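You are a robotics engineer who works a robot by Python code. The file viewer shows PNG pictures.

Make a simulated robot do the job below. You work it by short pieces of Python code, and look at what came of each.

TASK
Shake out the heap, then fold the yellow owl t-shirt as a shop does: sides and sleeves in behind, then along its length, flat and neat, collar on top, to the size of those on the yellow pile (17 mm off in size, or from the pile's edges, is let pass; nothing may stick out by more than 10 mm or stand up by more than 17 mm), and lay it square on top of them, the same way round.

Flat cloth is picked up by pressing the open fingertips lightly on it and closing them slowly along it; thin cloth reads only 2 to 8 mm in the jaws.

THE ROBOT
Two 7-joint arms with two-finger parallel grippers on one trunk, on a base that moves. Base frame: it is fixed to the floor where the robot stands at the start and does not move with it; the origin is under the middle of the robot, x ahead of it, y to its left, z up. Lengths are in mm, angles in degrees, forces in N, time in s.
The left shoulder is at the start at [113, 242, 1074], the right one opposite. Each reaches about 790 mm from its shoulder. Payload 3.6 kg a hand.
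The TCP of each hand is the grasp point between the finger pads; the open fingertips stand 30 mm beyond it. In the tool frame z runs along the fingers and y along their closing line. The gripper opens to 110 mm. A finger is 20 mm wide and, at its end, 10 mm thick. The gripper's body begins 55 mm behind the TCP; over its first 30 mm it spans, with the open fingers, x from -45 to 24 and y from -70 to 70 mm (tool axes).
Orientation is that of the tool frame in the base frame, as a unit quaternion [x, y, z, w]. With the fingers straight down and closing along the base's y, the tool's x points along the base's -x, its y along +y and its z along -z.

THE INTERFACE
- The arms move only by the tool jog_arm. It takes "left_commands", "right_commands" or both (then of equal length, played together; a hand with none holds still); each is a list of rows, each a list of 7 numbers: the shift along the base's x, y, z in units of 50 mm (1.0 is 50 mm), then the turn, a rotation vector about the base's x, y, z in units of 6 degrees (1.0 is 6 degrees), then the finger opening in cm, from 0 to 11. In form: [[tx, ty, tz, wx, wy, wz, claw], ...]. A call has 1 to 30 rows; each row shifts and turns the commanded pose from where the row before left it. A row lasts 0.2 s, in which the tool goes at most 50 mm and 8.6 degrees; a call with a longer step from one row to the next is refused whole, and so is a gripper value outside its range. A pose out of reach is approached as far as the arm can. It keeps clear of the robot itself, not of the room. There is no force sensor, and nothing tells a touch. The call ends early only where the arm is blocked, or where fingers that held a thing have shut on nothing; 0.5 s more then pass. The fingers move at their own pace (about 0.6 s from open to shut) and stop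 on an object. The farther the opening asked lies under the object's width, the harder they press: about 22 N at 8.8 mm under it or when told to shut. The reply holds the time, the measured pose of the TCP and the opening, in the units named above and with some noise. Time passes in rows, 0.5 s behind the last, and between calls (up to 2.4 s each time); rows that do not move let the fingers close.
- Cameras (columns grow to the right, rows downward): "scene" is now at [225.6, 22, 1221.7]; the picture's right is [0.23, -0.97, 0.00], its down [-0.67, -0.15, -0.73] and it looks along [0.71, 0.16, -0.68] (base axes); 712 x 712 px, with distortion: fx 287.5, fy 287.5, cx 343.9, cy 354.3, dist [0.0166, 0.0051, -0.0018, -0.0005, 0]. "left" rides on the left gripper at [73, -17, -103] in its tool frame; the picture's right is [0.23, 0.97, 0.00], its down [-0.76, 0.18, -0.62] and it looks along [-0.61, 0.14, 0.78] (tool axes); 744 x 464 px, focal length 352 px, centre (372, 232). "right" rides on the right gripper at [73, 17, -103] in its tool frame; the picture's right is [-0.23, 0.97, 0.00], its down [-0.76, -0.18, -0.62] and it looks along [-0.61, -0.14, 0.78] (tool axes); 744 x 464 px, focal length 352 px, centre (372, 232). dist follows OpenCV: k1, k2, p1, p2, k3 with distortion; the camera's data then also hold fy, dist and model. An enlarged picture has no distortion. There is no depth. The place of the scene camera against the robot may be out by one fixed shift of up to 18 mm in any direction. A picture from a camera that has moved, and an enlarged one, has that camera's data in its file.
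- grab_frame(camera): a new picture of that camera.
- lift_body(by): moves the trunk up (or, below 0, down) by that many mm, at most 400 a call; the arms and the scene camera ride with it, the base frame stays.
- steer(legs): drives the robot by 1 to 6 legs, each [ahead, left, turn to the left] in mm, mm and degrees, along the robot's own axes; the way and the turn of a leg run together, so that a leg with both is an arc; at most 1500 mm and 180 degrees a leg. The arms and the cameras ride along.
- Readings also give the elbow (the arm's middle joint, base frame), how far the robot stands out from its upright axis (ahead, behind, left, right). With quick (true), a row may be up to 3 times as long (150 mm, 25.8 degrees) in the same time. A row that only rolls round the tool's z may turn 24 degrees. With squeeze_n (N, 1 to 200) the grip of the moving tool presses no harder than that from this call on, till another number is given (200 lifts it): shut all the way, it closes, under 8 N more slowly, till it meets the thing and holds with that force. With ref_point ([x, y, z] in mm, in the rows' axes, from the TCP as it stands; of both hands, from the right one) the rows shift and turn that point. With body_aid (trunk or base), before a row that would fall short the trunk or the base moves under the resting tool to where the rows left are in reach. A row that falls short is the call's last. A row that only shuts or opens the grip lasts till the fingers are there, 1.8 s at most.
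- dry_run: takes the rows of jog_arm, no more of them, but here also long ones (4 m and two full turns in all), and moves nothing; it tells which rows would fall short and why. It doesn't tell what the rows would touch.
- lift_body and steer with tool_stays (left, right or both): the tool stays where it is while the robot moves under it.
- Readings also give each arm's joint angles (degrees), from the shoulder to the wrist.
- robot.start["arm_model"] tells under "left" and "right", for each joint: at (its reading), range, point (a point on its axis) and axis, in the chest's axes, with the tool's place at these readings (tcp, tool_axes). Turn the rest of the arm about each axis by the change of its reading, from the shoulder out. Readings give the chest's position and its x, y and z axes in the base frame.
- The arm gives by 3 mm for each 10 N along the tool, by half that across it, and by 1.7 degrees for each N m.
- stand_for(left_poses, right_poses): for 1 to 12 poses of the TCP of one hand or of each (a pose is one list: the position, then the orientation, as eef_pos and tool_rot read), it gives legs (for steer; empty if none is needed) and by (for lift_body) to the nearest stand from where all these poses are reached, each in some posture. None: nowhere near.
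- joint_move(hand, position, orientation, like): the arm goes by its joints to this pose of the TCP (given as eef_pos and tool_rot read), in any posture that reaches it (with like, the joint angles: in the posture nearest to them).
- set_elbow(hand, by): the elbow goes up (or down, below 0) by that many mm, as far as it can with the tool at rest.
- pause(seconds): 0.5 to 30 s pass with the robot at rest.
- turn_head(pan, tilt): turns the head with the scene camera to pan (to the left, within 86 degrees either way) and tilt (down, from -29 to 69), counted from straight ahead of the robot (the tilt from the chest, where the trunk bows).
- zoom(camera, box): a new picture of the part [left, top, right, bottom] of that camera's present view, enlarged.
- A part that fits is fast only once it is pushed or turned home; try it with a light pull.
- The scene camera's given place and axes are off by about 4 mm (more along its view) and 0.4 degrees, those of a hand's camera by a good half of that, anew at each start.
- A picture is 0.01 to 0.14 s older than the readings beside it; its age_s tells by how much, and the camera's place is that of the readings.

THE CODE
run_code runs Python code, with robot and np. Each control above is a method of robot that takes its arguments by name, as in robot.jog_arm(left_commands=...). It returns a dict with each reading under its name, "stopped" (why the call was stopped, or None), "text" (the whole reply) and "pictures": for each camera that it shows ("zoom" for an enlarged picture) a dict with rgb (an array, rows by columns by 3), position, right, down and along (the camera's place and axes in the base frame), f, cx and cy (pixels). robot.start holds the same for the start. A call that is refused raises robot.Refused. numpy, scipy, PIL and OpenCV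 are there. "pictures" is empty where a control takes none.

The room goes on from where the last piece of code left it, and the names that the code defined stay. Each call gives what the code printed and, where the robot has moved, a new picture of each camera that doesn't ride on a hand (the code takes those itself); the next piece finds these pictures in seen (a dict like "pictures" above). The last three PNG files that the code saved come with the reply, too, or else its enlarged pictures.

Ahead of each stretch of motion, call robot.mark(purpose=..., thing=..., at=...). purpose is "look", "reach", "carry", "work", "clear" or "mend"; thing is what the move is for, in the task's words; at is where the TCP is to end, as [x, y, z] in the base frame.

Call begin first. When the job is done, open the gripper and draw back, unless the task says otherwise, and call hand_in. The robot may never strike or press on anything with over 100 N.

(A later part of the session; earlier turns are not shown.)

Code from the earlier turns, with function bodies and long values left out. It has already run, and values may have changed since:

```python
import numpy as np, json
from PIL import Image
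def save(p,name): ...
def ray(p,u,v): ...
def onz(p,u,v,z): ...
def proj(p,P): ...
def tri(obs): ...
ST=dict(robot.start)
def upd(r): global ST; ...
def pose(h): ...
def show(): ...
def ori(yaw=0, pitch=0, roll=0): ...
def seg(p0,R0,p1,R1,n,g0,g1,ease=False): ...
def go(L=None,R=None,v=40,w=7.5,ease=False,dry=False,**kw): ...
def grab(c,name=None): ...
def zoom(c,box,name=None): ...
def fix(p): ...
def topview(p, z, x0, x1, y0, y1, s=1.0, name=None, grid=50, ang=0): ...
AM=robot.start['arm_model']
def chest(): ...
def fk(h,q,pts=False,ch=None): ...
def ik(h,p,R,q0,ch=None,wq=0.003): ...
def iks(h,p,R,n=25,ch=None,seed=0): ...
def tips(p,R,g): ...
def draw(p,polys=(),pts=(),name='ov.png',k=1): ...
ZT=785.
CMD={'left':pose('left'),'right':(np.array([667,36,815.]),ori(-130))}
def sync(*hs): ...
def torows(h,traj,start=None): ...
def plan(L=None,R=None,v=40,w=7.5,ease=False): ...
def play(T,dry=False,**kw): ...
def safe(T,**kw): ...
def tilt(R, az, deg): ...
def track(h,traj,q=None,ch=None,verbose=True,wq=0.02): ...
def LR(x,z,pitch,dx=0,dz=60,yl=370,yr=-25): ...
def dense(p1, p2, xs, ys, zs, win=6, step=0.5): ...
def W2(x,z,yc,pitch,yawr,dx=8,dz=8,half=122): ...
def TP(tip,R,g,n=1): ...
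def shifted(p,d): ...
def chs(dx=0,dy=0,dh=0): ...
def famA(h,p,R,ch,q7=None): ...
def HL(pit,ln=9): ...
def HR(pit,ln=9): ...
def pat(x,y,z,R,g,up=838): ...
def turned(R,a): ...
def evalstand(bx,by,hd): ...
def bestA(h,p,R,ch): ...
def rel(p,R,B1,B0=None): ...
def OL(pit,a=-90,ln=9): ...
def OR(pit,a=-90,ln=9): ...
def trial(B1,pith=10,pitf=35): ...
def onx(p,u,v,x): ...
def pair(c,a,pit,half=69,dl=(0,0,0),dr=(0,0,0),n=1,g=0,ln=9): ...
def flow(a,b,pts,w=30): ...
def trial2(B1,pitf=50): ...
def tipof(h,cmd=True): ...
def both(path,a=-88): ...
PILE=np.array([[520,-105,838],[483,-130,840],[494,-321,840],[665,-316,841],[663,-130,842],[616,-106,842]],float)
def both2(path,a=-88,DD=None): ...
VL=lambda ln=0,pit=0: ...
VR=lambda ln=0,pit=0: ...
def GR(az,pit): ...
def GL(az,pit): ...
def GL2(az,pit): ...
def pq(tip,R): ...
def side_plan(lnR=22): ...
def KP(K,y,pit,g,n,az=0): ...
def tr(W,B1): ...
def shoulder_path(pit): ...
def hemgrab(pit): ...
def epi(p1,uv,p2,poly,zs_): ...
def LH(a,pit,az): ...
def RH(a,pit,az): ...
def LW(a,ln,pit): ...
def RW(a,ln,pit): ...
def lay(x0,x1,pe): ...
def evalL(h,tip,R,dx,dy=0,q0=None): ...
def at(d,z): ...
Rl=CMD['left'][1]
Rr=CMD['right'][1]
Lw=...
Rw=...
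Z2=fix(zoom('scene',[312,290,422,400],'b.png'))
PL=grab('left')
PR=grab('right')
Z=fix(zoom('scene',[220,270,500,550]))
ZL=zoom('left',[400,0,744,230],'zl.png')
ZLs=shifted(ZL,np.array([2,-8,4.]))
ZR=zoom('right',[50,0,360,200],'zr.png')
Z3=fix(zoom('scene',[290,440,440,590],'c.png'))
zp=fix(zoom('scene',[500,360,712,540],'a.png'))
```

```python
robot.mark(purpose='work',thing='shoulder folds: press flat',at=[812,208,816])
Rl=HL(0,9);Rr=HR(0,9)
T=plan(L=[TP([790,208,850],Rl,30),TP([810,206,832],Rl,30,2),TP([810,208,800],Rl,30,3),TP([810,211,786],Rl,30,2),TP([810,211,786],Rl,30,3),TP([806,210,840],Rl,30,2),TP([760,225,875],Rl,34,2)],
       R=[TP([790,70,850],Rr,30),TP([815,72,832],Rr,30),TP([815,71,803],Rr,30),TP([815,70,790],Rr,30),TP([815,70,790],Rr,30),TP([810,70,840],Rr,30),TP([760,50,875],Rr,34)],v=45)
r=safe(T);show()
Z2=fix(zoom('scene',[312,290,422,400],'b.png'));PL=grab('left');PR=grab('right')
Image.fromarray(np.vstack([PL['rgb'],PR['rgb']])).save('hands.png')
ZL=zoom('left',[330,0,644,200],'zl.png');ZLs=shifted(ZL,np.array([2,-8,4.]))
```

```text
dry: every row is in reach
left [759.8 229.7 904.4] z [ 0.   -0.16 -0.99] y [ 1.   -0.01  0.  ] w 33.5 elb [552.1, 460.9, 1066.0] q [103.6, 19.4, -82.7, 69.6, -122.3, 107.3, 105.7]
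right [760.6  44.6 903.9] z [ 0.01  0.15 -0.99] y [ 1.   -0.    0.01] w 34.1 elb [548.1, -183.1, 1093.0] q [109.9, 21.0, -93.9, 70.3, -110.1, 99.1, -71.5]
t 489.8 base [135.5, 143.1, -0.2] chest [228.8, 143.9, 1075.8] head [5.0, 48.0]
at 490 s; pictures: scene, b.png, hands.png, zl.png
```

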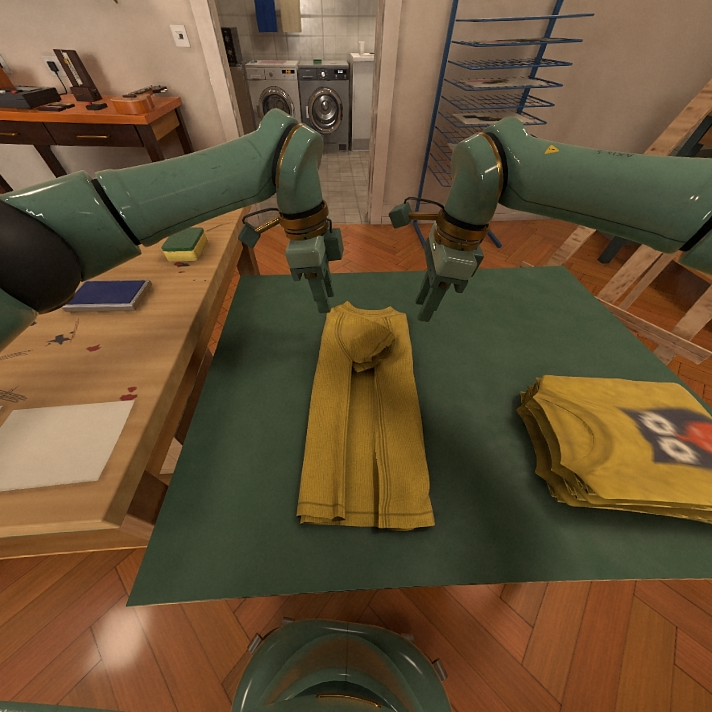

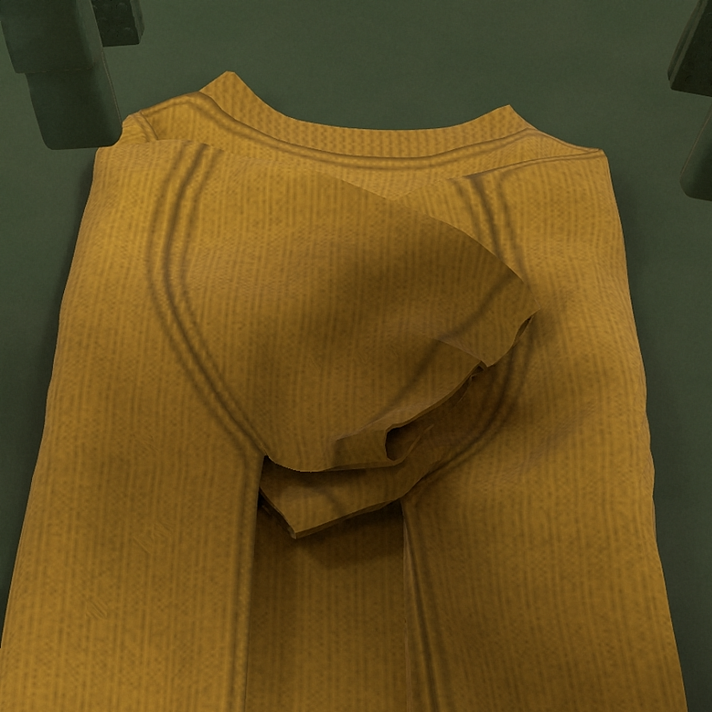

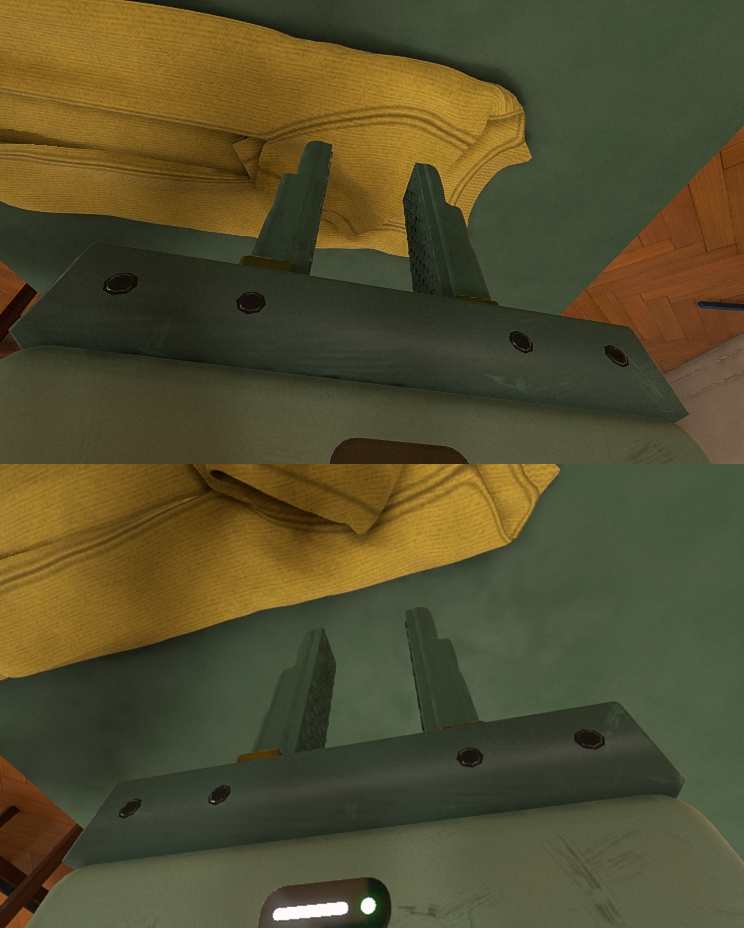

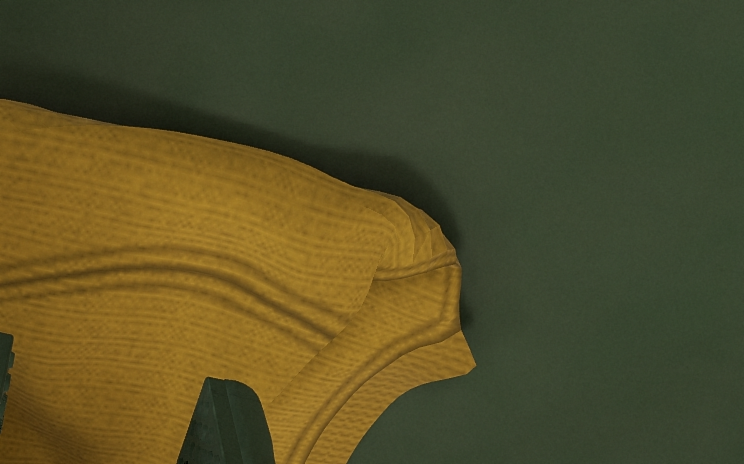

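```python
ZR=zoom('right',[300,0,600,150],'zr.png')
for n,a,b in[('L tip',(476,370),(231,71)),('L armhole top',(335,337),(203,144)),('L seam corner',(459,262),(137,114)),('L neck end',(460,330),(198,92))]:
    print(n,tri([(ZLs,*a),(Z2,*b)]))
PLs=shifted(PL,np.array([2,-8,4.]))
ZLb=shifted(zoom('left',[150,0,550,250]),np.array([2,-8,4.]))
D=dense(ZLb,Z2,[700,730,760,790,810],[220,205,190,170],np.arange(788,835,1.),win=7)
print(D[:,:,1]);print(D[:,:,0].round(2))
Z=fix(zoom('scene',[220,270,500,550]))
topview(Z,ZT+12,400,920,0,330,2,'top.png',grid=25)
```

```text
L tip (array([879.7, 188.6, 796.7]), [2.0, 2.0])
L armhole top (array([830.8, 194.1, 804.2]), [1.5, 1.5])
L seam corner (array([856.4, 218.8, 795.2]), [1.0, 1.0])
L neck end (array([868.4, 199.3, 795.6]), [1.9, 1.9])
[[801. 821. 799. 800.]
 [810. 788. 794. 791.]
 [804. 798. 800. 823.]
 [803. 796. 796. 788.]
 [829. 808. 800. 797.]]
[[0.25 0.42 0.34 0.26]
 [0.31 0.42 0.59 0.23]
 [0.32 0.64 0.68 0.2 ]
 [0.32 0.8  0.49 0.23]
 [0.3  0.52 0.35 0.21]]
at 490 s; pictures: zr.png, top.png
```

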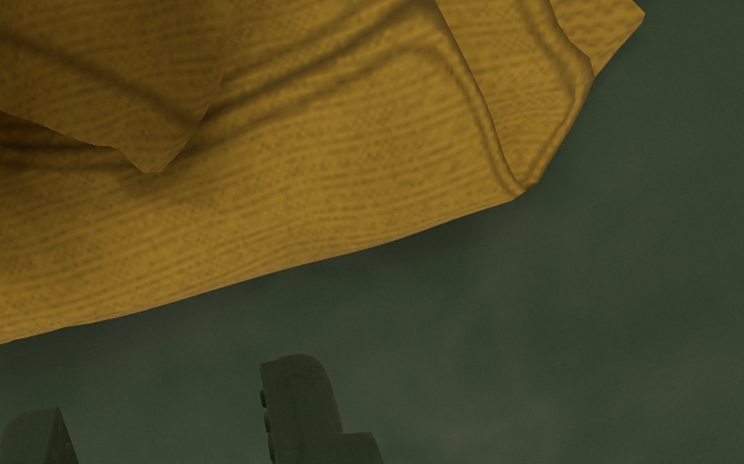

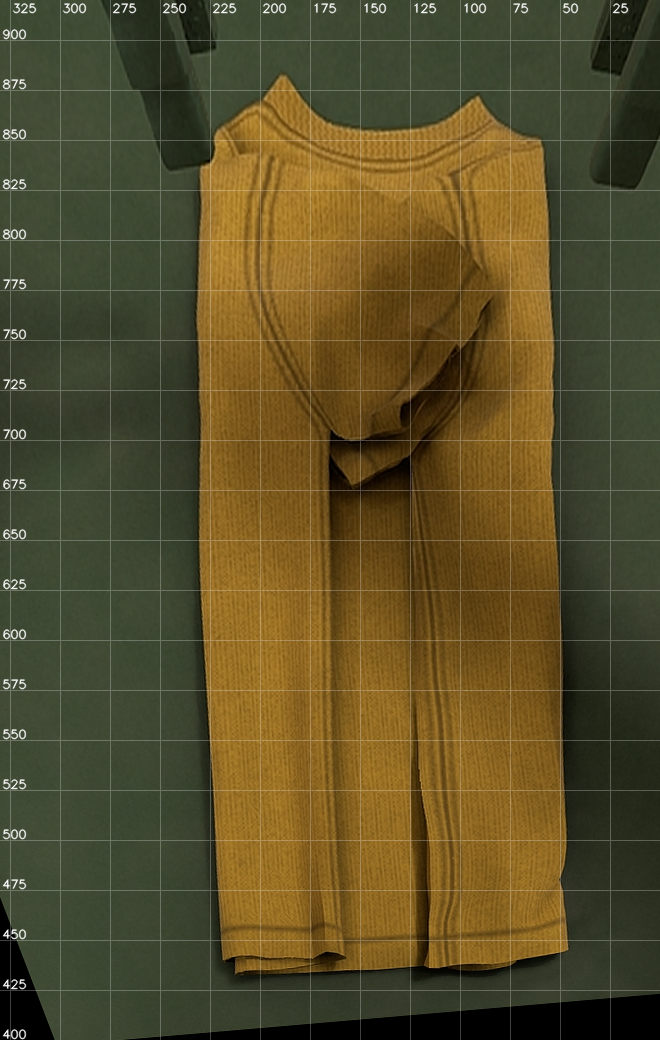

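```python
def reach(h,tip,R,dx,dy=0,dh=0,q7s=(-80,0,60,110)):
    ch=chs(dx,dy,dh);lo,hi=np.array(AM[h]['range']).T;best=None
    for q7 in q7s:
        q,e=ik(h,TP(tip,R,0)[0],R,[105,20,-95,70,-115,95,q7],ch,0.01)
        m=np.minimum(q-lo,hi-q).min()
        k=(round(e,0),-m)
        if best is None or k<best[0]: best=(k,q.round().astype(int).tolist())
    return float(best[0][0]),best[1]
dx=-85
for x in(640,670,700):
  for pit in(-10,-18,-25):
    print(x,pit,reach('left',[x,212,792],HL(pit,11),dx,q7s=(110,)),reach('right',[x,72,792],HR(pit,11),dx,q7s=(-80,)))
print('diag')
for x in(650,680):
  for a,pit in((30,18),(45,18)):
    print(x,a,pit,reach('left',[x,212,792],LH(a,pit,180+a),dx,q7s=(110,)),reach('right',[x,72,792],RH(-a,pit,180-a),dx,q7s=(-80,)))
print('near')
for x,z,pit in((432,785,6),(430,900,0),(420,1000,0),(400,1000,0)):
    print(x,z,reach('left',[x,205,z],HL(pit,11),dx,q7s=(110,)),reach('right',[x,78,z],HR(pit,11),dx,q7s=(-80,0)))
print(np.array(AM['left']['range']).tolist())
```

```text
640 -10 (0.0, [100, 17, -93, 66, -108, 98, 108]) (0.0, [99, 18, -92, 66, -109, 99, -73])
640 -18 (0.0, [100, 12, -95, 52, -105, 107, 97]) (0.0, [99, 12, -94, 52, -106, 108, -83])
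640 -25 (0.0, [99, 4, -97, 35, -105, 118, 83]) (0.0, [99, 4, -97, 36, -105, 118, -97])
670 -10 (0.0, [100, 12, -93, 52, -108, 101, 99]) (0.0, [100, 12, -93, 53, -108, 101, -81])
670 -18 (0.0, [100, 2, -96, 31, -107, 113, 83]) (0.0, [99, 3, -95, 32, -107, 113, -97])
670 -25 (11.0, [99, -7, -101, 11, -106, 123, 68]) (11.0, [99, -7, -103, 11, -104, 123, -112])
700 -10 (0.0, [100, 2, -94, 32, -108, 105, 86]) (0.0, [100, 3, -94, 32, -108, 105, -94])
700 -18 (14.0, [99, -7, -98, 11, -106, 114, 72]) (14.0, [99, -7, -100, 11, -104, 114, -109])
700 -25 (33.0, [99, -6, -100, 11, -104, 118, 71]) (32.0, [99, -6, -102, 11, -102, 118, -110])
diag
650 30 18 (0.0, [100, 10, -94, 50, -108, 108, 125]) (0.0, [100, 10, -94, 51, -109, 108, -55])
650 45 18 (0.0, [98, 15, -90, 58, -109, 103, 144]) (0.0, [98, 15, -89, 58, -110, 104, -36])
680 30 18 (0.0, [100, 0, -95, 27, -110, 113, 110]) (0.0, [100, 0, -95, 28, -110, 113, -70])
680 45 18 (0.0, [99, 7, -91, 40, -108, 106, 134]) (0.0, [99, 7, -91, 41, -109, 106, -47])
near
432 785 (0.0, [91, 34, -92, 133, -143, 98, 160]) (0.0, [89, 35, -90, 134, -144, 100, -23])
430 900 (0.0, [107, 34, -82, 131, -117, 103, 155]) (0.0, [105, 34, -80, 131, -118, 105, -26])
420 1000 (0.0, [120, 32, -74, 126, -103, 110, 152]) (0.0, [119, 33, -73, 126, -104, 111, -29])
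400 1000 (0.0, [120, 32, -72, 129, -102, 110, 156]) (0.0, [119, 33, -72, 130, -102, 111, -25])
[[-66.0, 170.0], [-23.0, 147.0], [-147.0, 147.0], [2.0, 144.0], [-164.0, 164.0], [-164.0, 164.0], [-172.0, 172.0]]
at 490 s; pictures: none, as the robot has not moved
```

```python
robot.mark(purpose='reach',thing='hem of the t-shirt',at=[448,204,815])
r=upd(robot.steer(legs=[[-85,0,0]]));sync('left','right')
T=plan(L=[TP([441,204,832],HL(8,11),36)],R=[TP([445,78,832],HR(8,11),36)],v=45,ease=True)
r=safe(T);show()
PL=grab('left');PR=grab('right')
Image.fromarray(np.vstack([PL['rgb'],PR['rgb']])).save('hands.png')
a=topview(PL,787,390,520,140,280,4,grid=10);b=topview(PR,791,390,520,10,150,4,grid=10)
Image.fromarray(np.hstack([a,b])).save('t2.png')
Z=fix(zoom('scene',[250,350,490,590]));draw(Z,list(tips(*pose('left'),36))+list(tips(*pose('right'),36)),[],'a.png')
```

```text
dry: every row is in reach
left [437.7 209.6 860.9] z [ 0.14 -0.19 -0.97] y [0.99 0.   0.14] w 36.6 elb [432.9, 531.8, 1009.0] q [91.6, 33.2, -82.2, 134.7, -142.2, 107.7, 154.7]
right [441.9  72.6 861.4] z [ 0.14  0.19 -0.97] y [ 0.99 -0.01  0.14] w 34.1 elb [434.8, -252.9, 1060.0] q [103.3, 34.9, -93.7, 134.6, -132.7, 93.5, -17.3]
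t 493.0 base [48.6, 143.9, 0.1] chest [144.4, 144.0, 1075.9] head [5.0, 48.0]
at 493 s; pictures: scene, hands.png, t2.png, a.png
```

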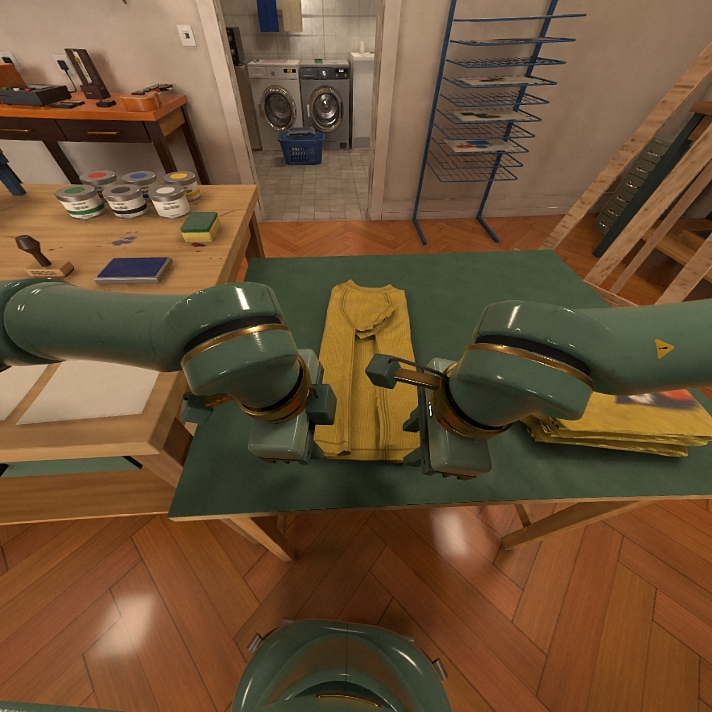

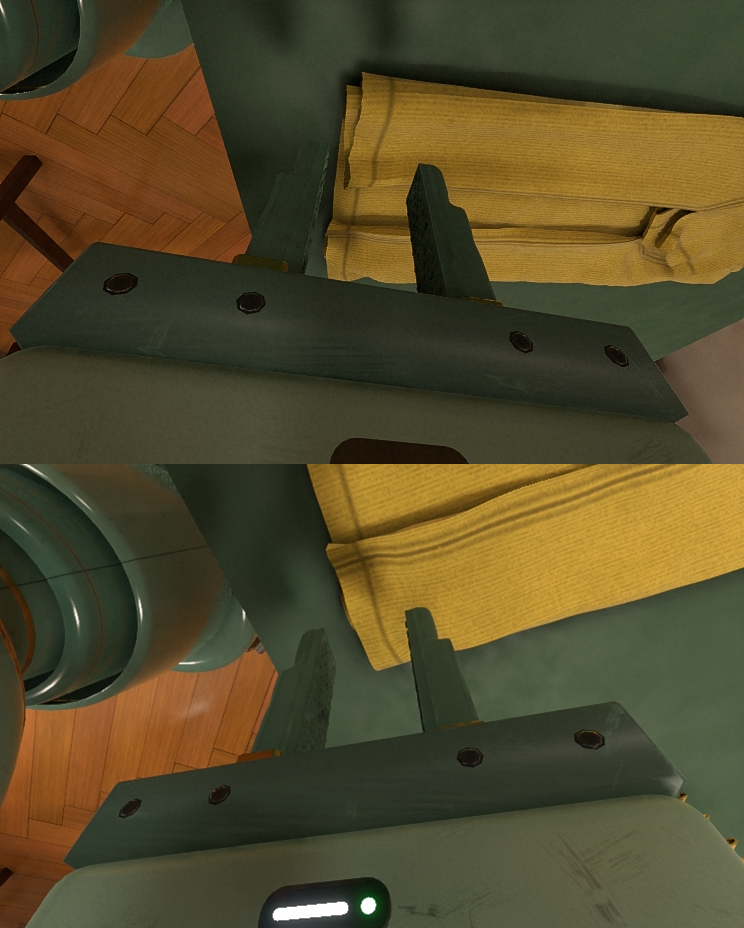

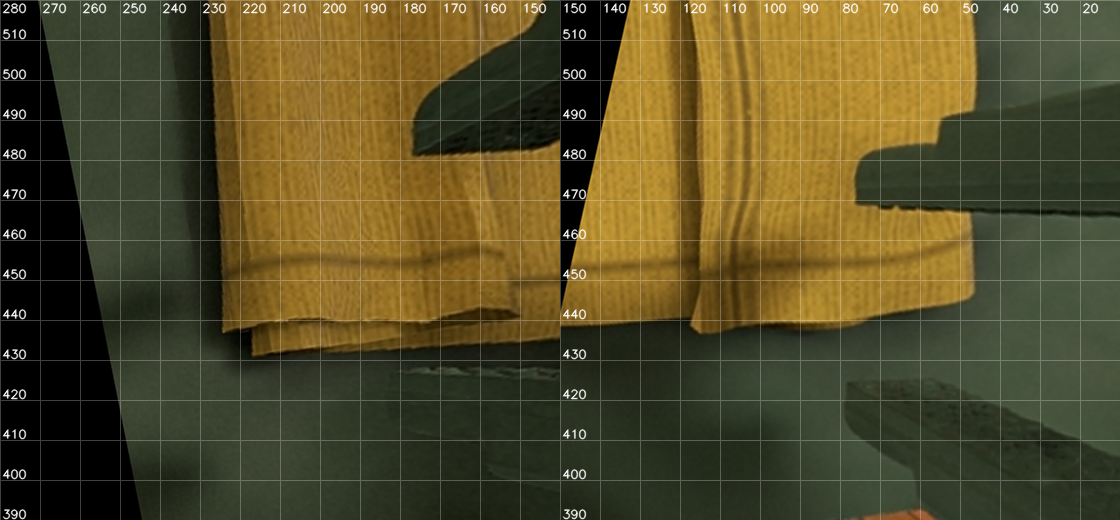

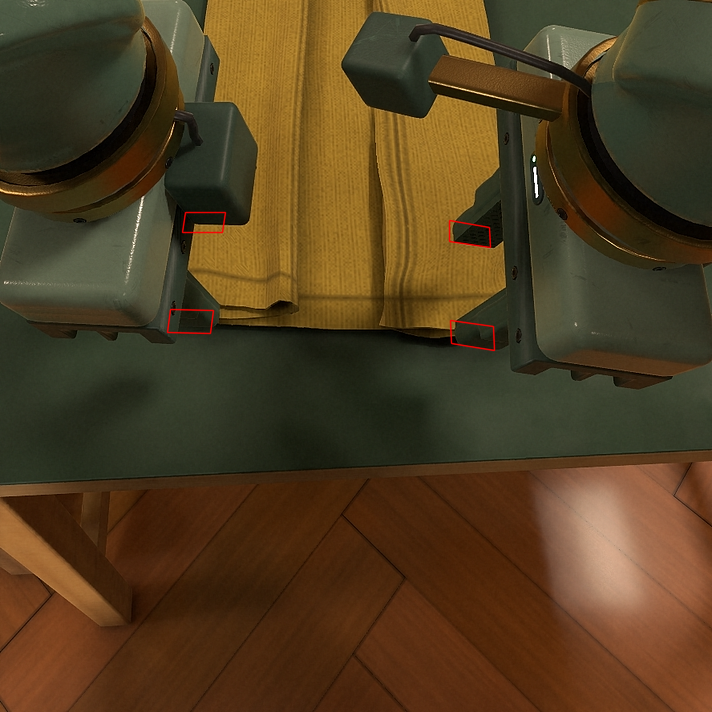

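```python
Rl,Rr=HL(8,11),HR(8,11)
T=plan(L=[TP([442,204,804],Rl,36,2),TP([442,204,785.5],Rl,36,3),TP([453,204,782.5],Rl,12,5),TP([453,204,782.5],Rl,0,2),(None,None,0,2)],
       R=[TP([446,79,805],Rr,36),TP([446,79,787.5],Rr,36),TP([457,79,785],Rr,12),TP([457,79,785],Rr,0),(None,None,0,2)],v=35)
r=safe(T);show()
if min(ST['left_width'],ST['right_width'])>3:
    robot.mark(purpose='work',thing='t-shirt: fold along its length',at=[645,212,840])
    r=safe(plan(L=[TP([450,205,830],HL(4,11),0,4)],R=[TP([454,80,832],HR(4,11),0)],v=30));show()
ZL=zoom('left',[240,40,520,215],'zl.png');ZR=zoom('right',[220,40,500,215],'zr.png')
Z=fix(zoom('scene',[290,370,450,530],'a.png'))
```

```text
dry: every row is in reach
right off target by [0.8 0.3 2.8]
left [449.3 209.8 812.8] z [ 0.14 -0.19 -0.97] y [ 0.99 -0.    0.14] w 8.7 elb [423.9, 535.0, 980.9] q [85.8, 33.9, -86.2, 130.6, -147.6, 102.2, 152.9]
right [453.7  73.6 817. ] z [ 0.14  0.19 -0.97] y [ 0.99 -0.    0.15] w 7.4 elb [434.0, -250.8, 1034.0] q [98.4, 34.4, -98.0, 130.7, -138.4, 89.2, -17.9]
t 501.0 base [48.6, 143.9, 0.1] chest [143.7, 143.9, 1075.9] head [5.0, 48.0]
dry: every row is in reach
left [448.7 210.7 859.4] z [ 0.07 -0.19 -0.98] y [1.   0.   0.07] w 8.1 elb [432.0, 533.1, 1005.0] q [90.4, 33.5, -80.3, 130.3, -137.8, 107.3, 150.3]
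right [452.7  74.4 861. ] z [ 0.07  0.19 -0.98] y [ 1.   -0.    0.07] w 3.7 elb [435.9, -250.9, 1057.9] q [102.9, 34.5, -92.5, 129.7, -127.0, 92.9, -22.1]
t 502.7 base [48.6, 143.9, 0.1] chest [144.2, 143.8, 1075.9] head [5.0, 48.0]
at 503 s; pictures: scene, zl.png, zr.png, a.png
```

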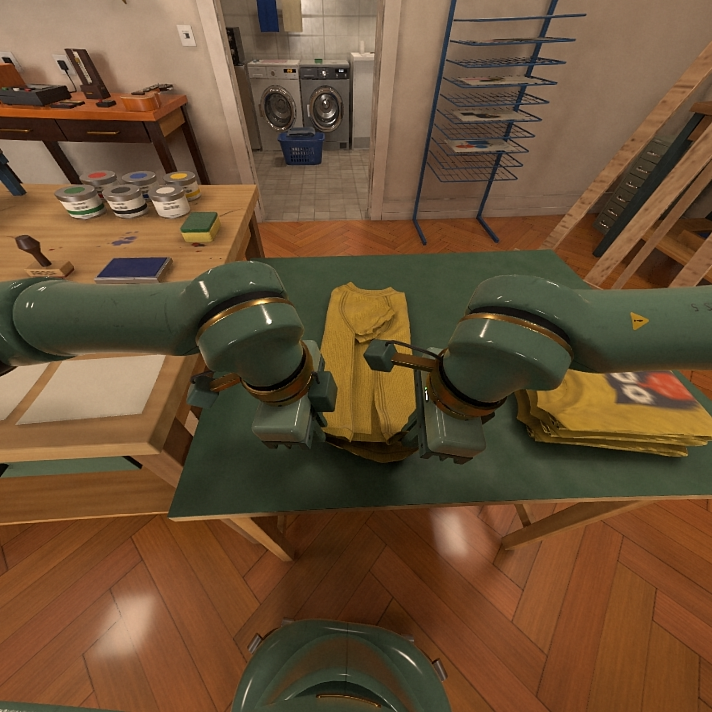

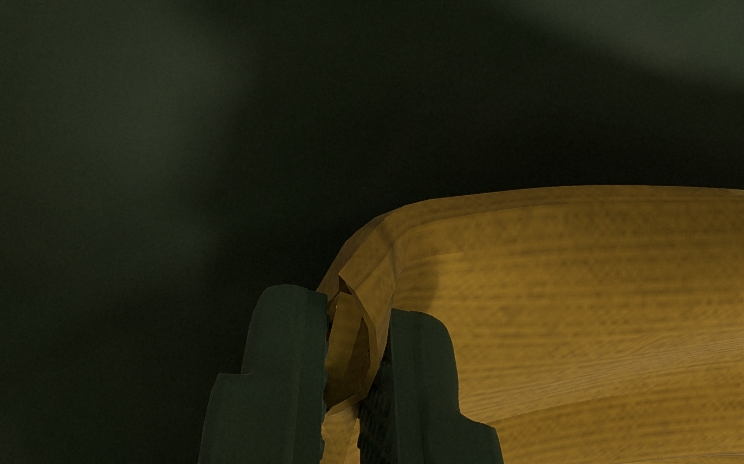

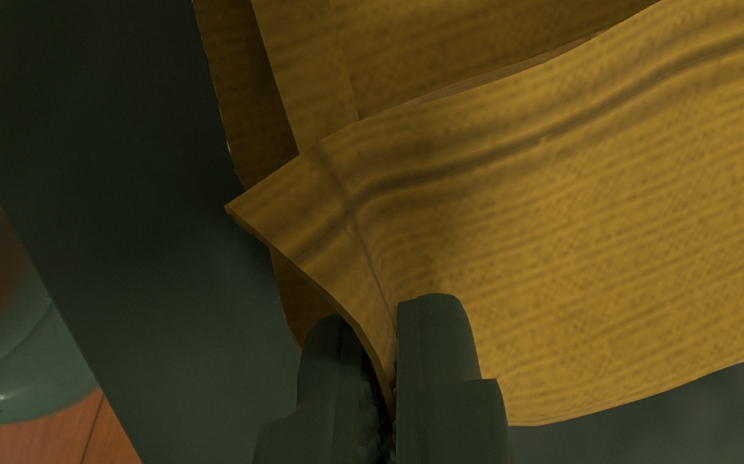

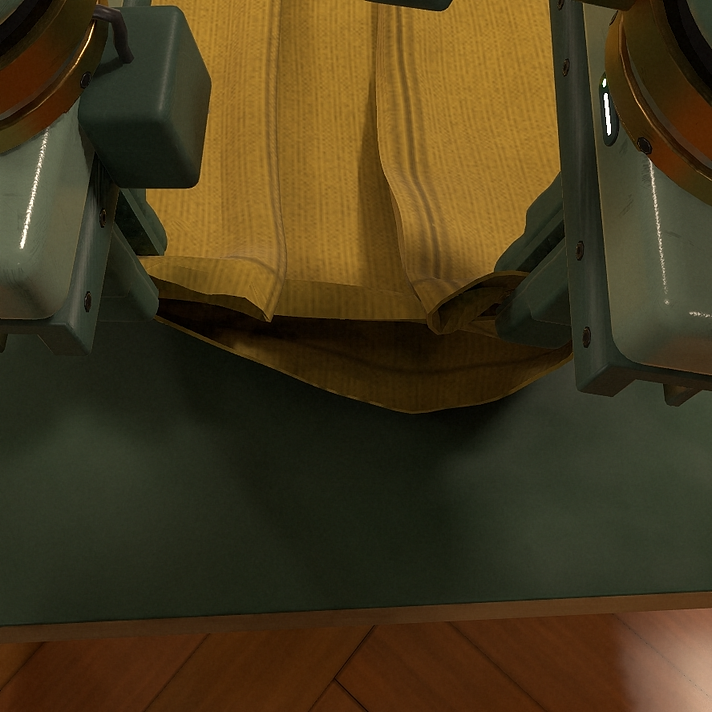

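```python
T=plan(L=[TP([447,208,885],HL(1,11),0,3),TP([440,211,945],HL(0,11),0,4),TP([440,212,980],HL(0,11),0,3)],
       R=[TP([449,82,887],HR(1,11),0),TP([440,84,948],HR(0,11),0),TP([440,85,984],HR(0,11),0)],v=30)
r=safe(T);show()
PL=grab('left');PR=grab('right')
Image.fromarray(np.vstack([PL['rgb'],PR['rgb']])).save('hands.png')
Z=fix(zoom('scene',[240,240,500,500],'a.png'))
```

```text
dry: every row is in reach
left [ 440.9  217.2 1009.7] z [ 0.   -0.19 -0.98] y [1. 0. 0.] w 7.8 elb [442.9, 525.0, 1095.9] q [108.2, 31.5, -66.6, 124.8, -116.1, 120.8, 145.2]
right [ 440.3   79.1 1013.3] z [ 0.    0.19 -0.98] y [ 1.   -0.01 -0.  ] w 3.7 elb [431.9, -241.0, 1142.0] q [119.0, 32.4, -77.7, 123.5, -104.3, 107.3, -30.0]
t 505.3 base [48.6, 143.9, 0.1] chest [144.5, 143.8, 1075.4] head [5.0, 48.0]
at 505 s; pictures: scene, hands.png, a.png
```

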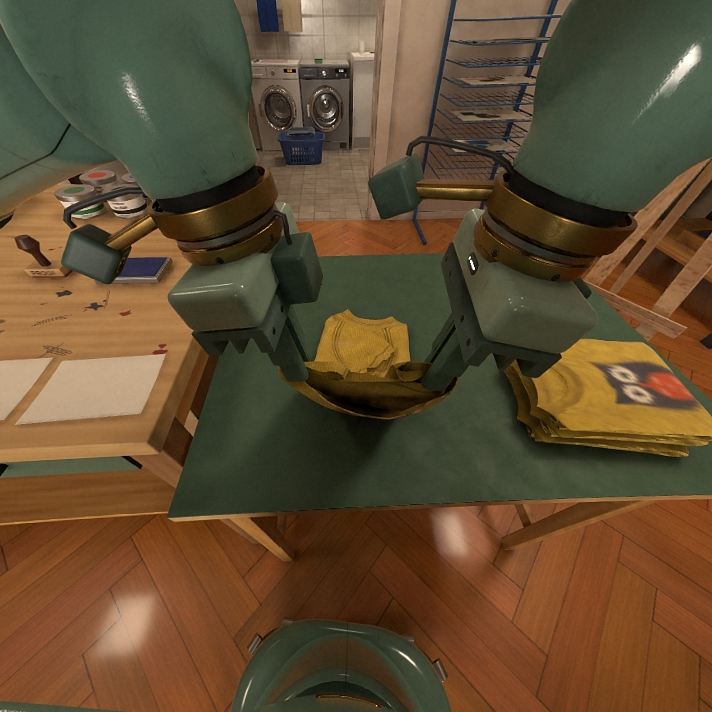

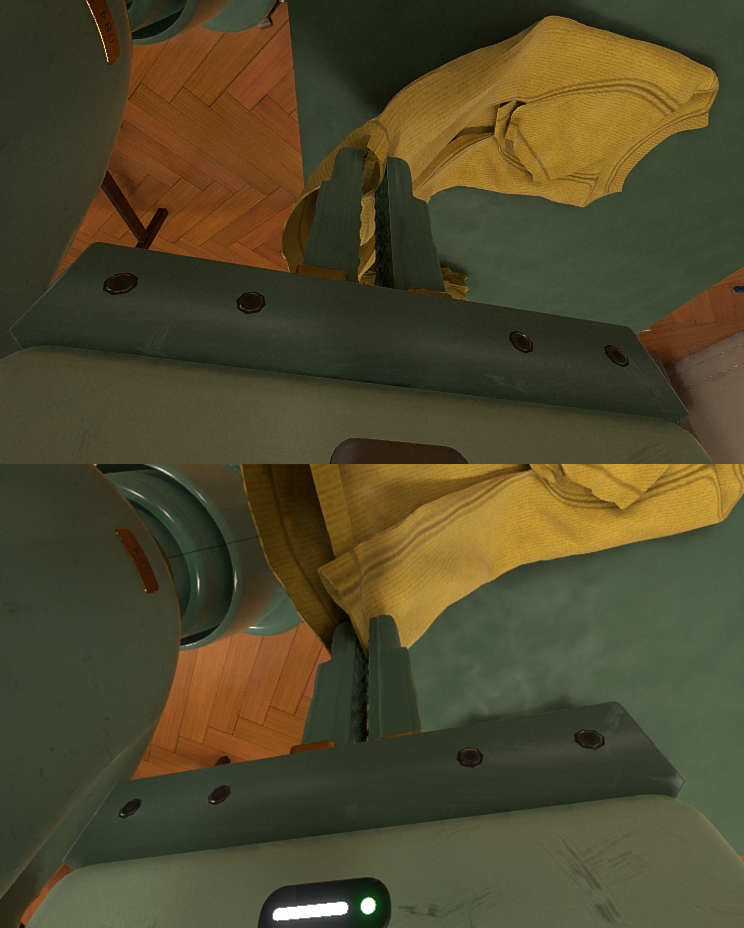

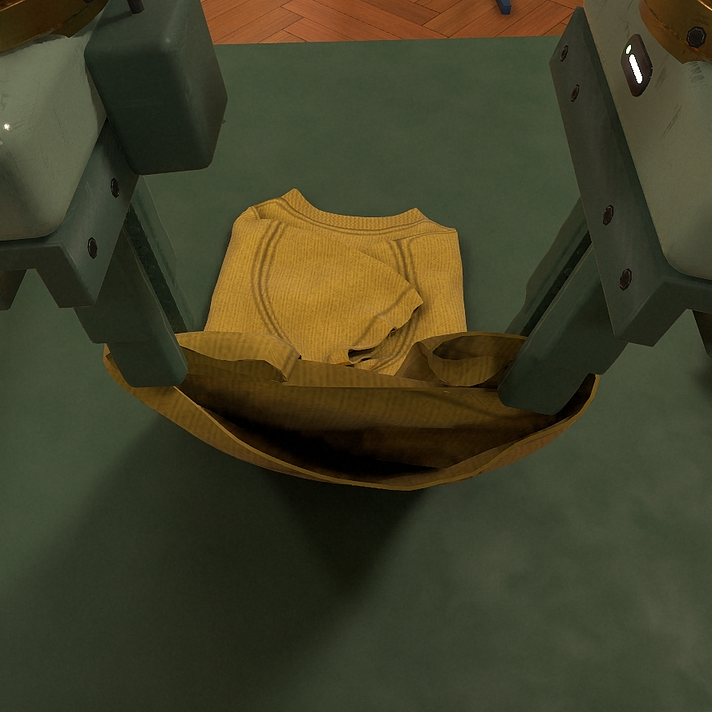

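```python
Z2=fix(zoom('scene',[305,295,425,415],'b.png'))
topview(Z2,797,560,800,20,270,3,'top.png',grid=25)
ZL=zoom('left',[370,0,744,240],'zl.png');ZLs=shifted(ZL,np.array([2,-8,4.]))
print([onz(Z,*q,797).round(0)[:2] for q in[(295,188),(416,208),(249,208),(456,230),(205,328),(466,330)]])
```

```text
[array([769., 186.]), array([753.,  89.]), array([741., 220.]), array([729.,  59.]), array([615., 235.]), array([628.,  58.])]
at 505 s; pictures: b.png, top.png, zl.png
```

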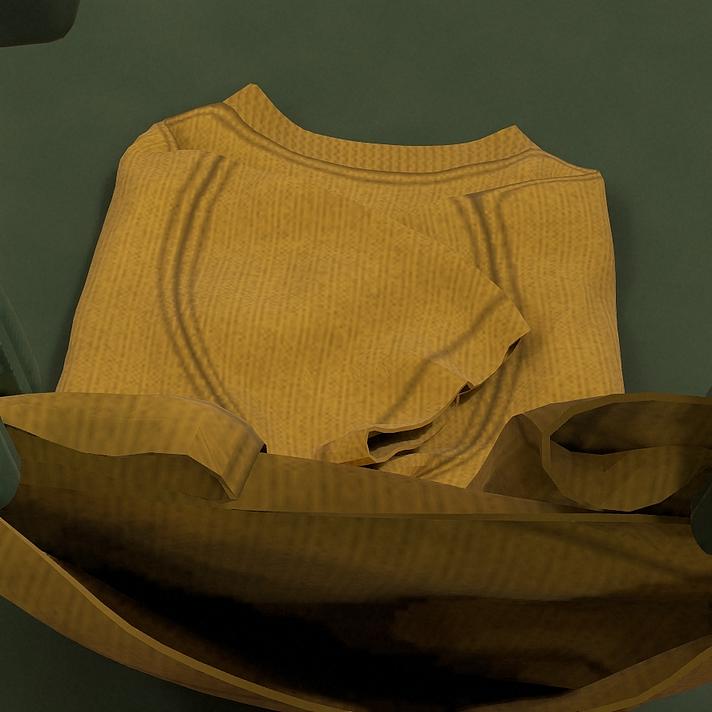

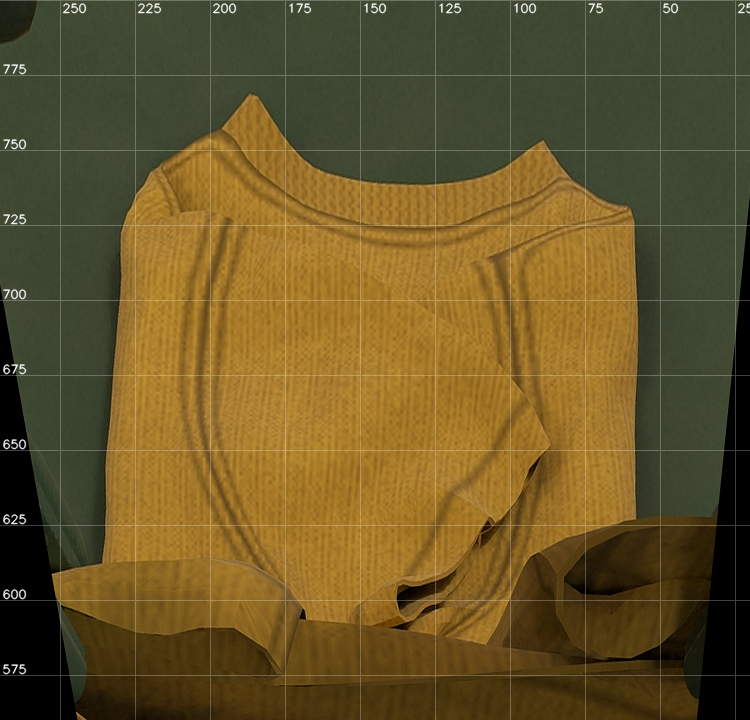

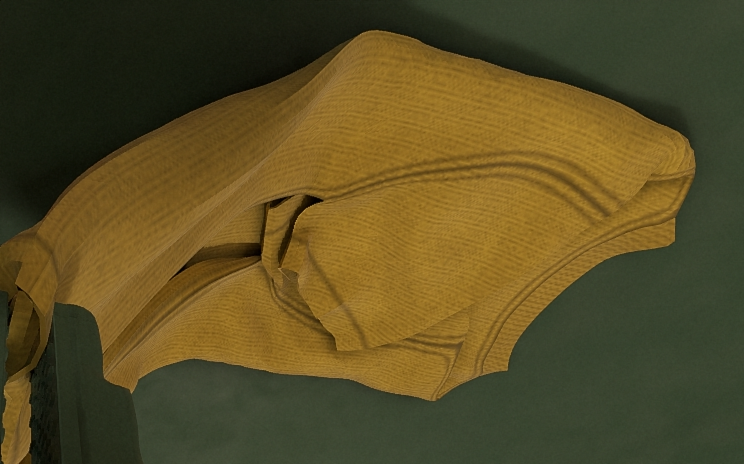

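```python
zp2=fix(zoom('scene',[492,290,712,510],'a.png'))
a=topview(zp2,842,450,700,-360,-60,2.5,grid=20);b=topview(zp2,793,450,700,-360,-60,2.5,grid=20)
Image.fromarray(np.hstack([a,b])).save('t2.png')
print(PILE)
```

```text
[[ 520. -105.  838.]
 [ 483. -130.  840.]
 [ 494. -321.  840.]
 [ 665. -316.  841.]
 [ 663. -130.  842.]
 [ 616. -106.  842.]]
at 505 s; pictures: a.png, t2.png
```

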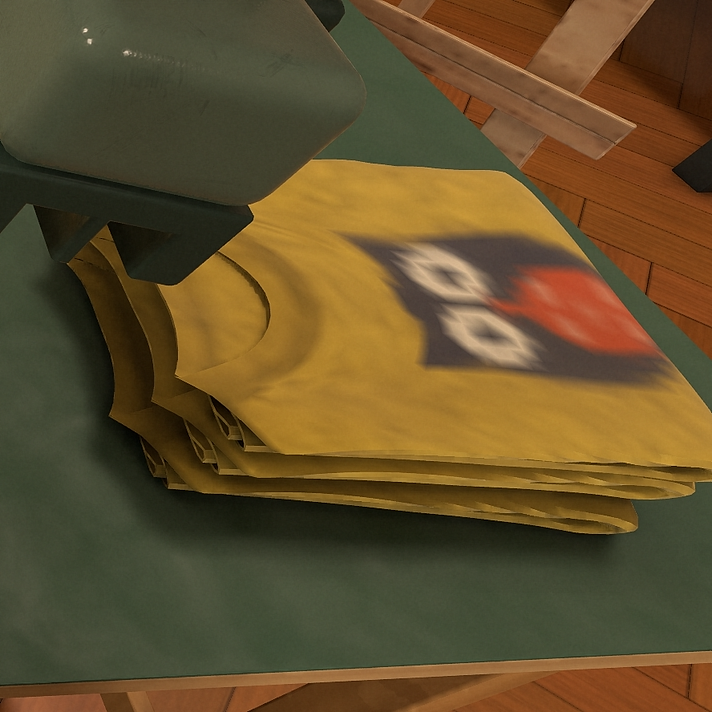

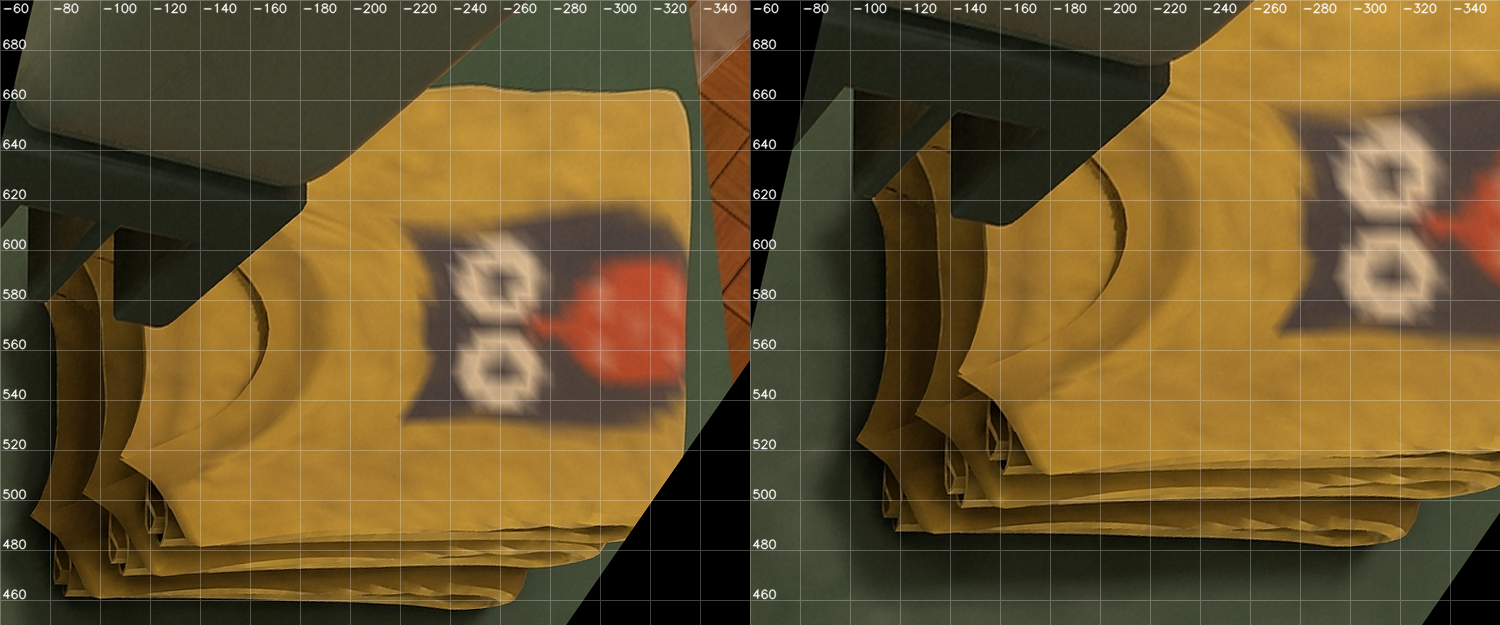

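```python
r=upd(robot.steer(legs=[[100,0,0]]));sync('left','right');print(tipof('left'),tipof('right'))
T=plan(L=[TP([610,214,940],HL(-2,11),0,3),TP([675,215,885],HL(-6,11),0,3),TP([712,215,845],HL(-10,11),0,3)],
       R=[TP([608,88,944],HR(-2,11),0),TP([672,89,889],HR(-6,11),0),TP([707,89,849],HR(-10,11),0)],v=30)
r=safe(T);show()
PL=grab('left');PR=grab('right')
Image.fromarray(np.vstack([PL['rgb'],PR['rgb']])).save('hands.png')
Z=fix(zoom('scene',[260,280,480,500],'a.png'))
topview(Z,ZT+15,490,800,0,300,2.5,'top.png',grid=25)
```

```text
[539.4969027  211.27142891 979.87180996] [538.81242807  84.72876287 983.67169103]
dry: every row is in reach
left [716.6 220.4 873.8] z [-0.17 -0.19 -0.97] y [ 0.98 -0.   -0.17] w 7.4 elb [560.1, 476.1, 1041.0] q [99.0, 22.2, -82.1, 77.8, -118.1, 110.2, 110.7]
right [711.7  83.1 879. ] z [-0.17  0.19 -0.97] y [ 0.98 -0.   -0.17] w 3.7 elb [563.1, -178.8, 1074.1] q [106.3, 20.3, -92.9, 77.6, -105.6, 101.1, -64.2]
t 510.1 base [148.1, 144.2, -0.0] chest [242.4, 143.9, 1075.5] head [5.0, 48.0]
at 510 s; pictures: scene, hands.png, a.png, top.png
```

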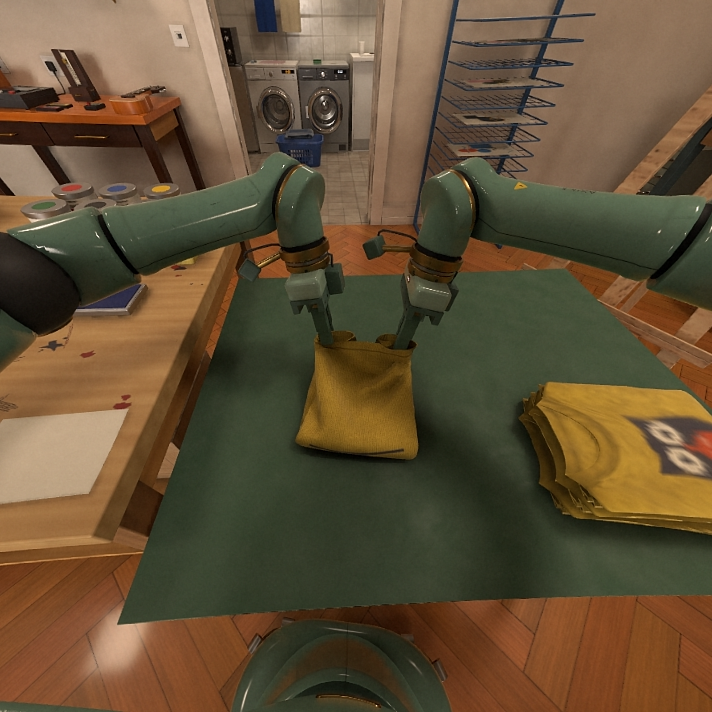

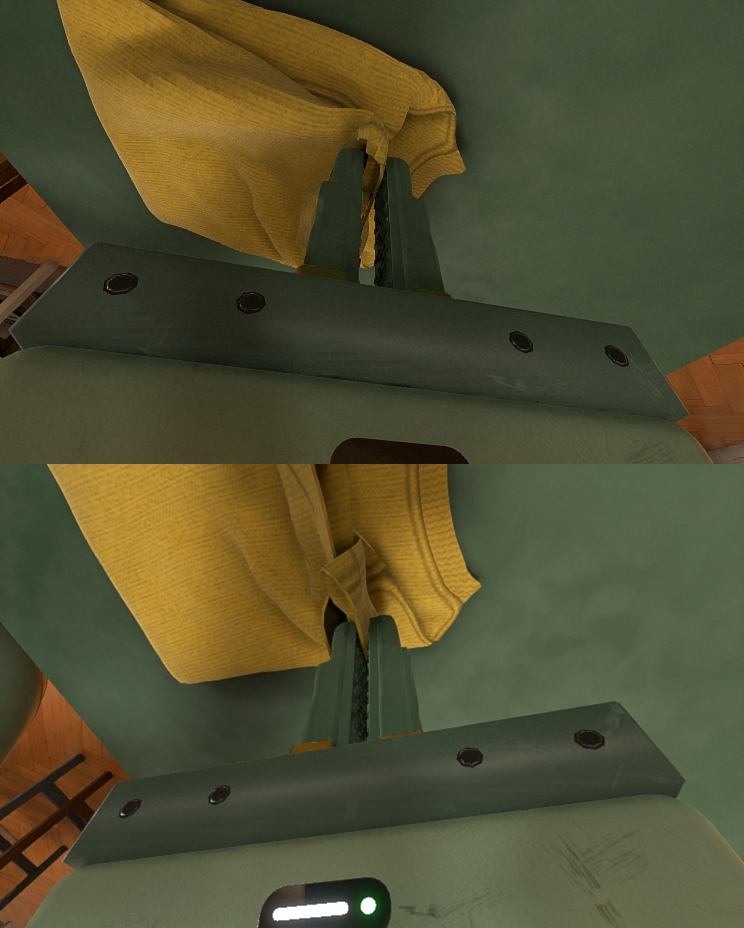

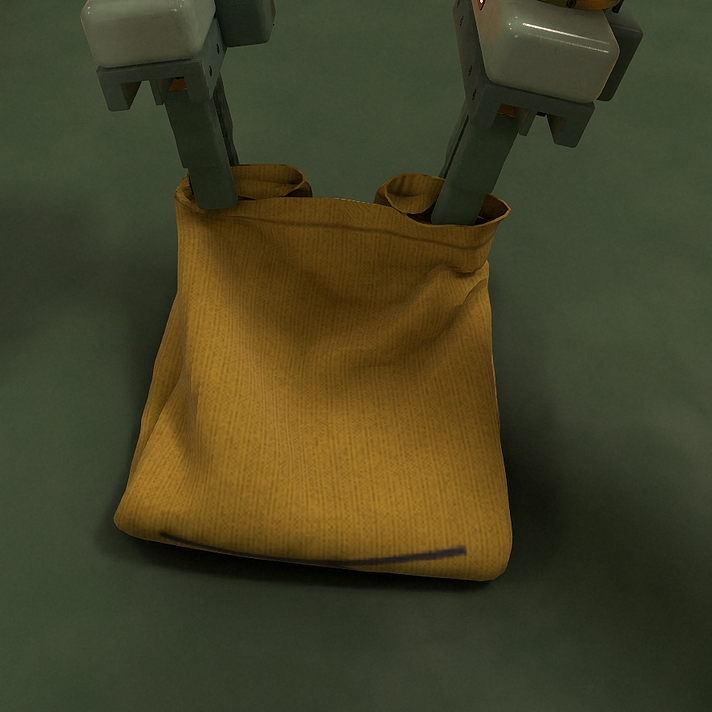

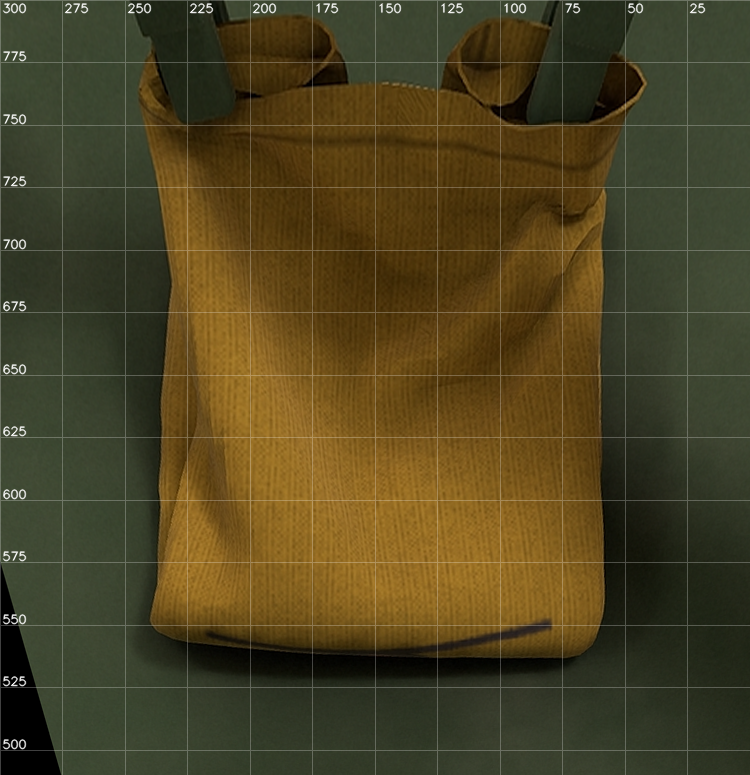

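```python
ZL=zoom('left',[300,30,540,230],'zl.png');ZR=zoom('right',[270,40,520,230],'zr.png')
a=topview(PL,792,680,800,150,280,4,grid=10);b=topview(PR,791,680,800,20,150,4,grid=10)
Image.fromarray(np.hstack([a,b])).save('t2.png')
```

```text
at 510 s; pictures: zl.png, zr.png, t2.png
```

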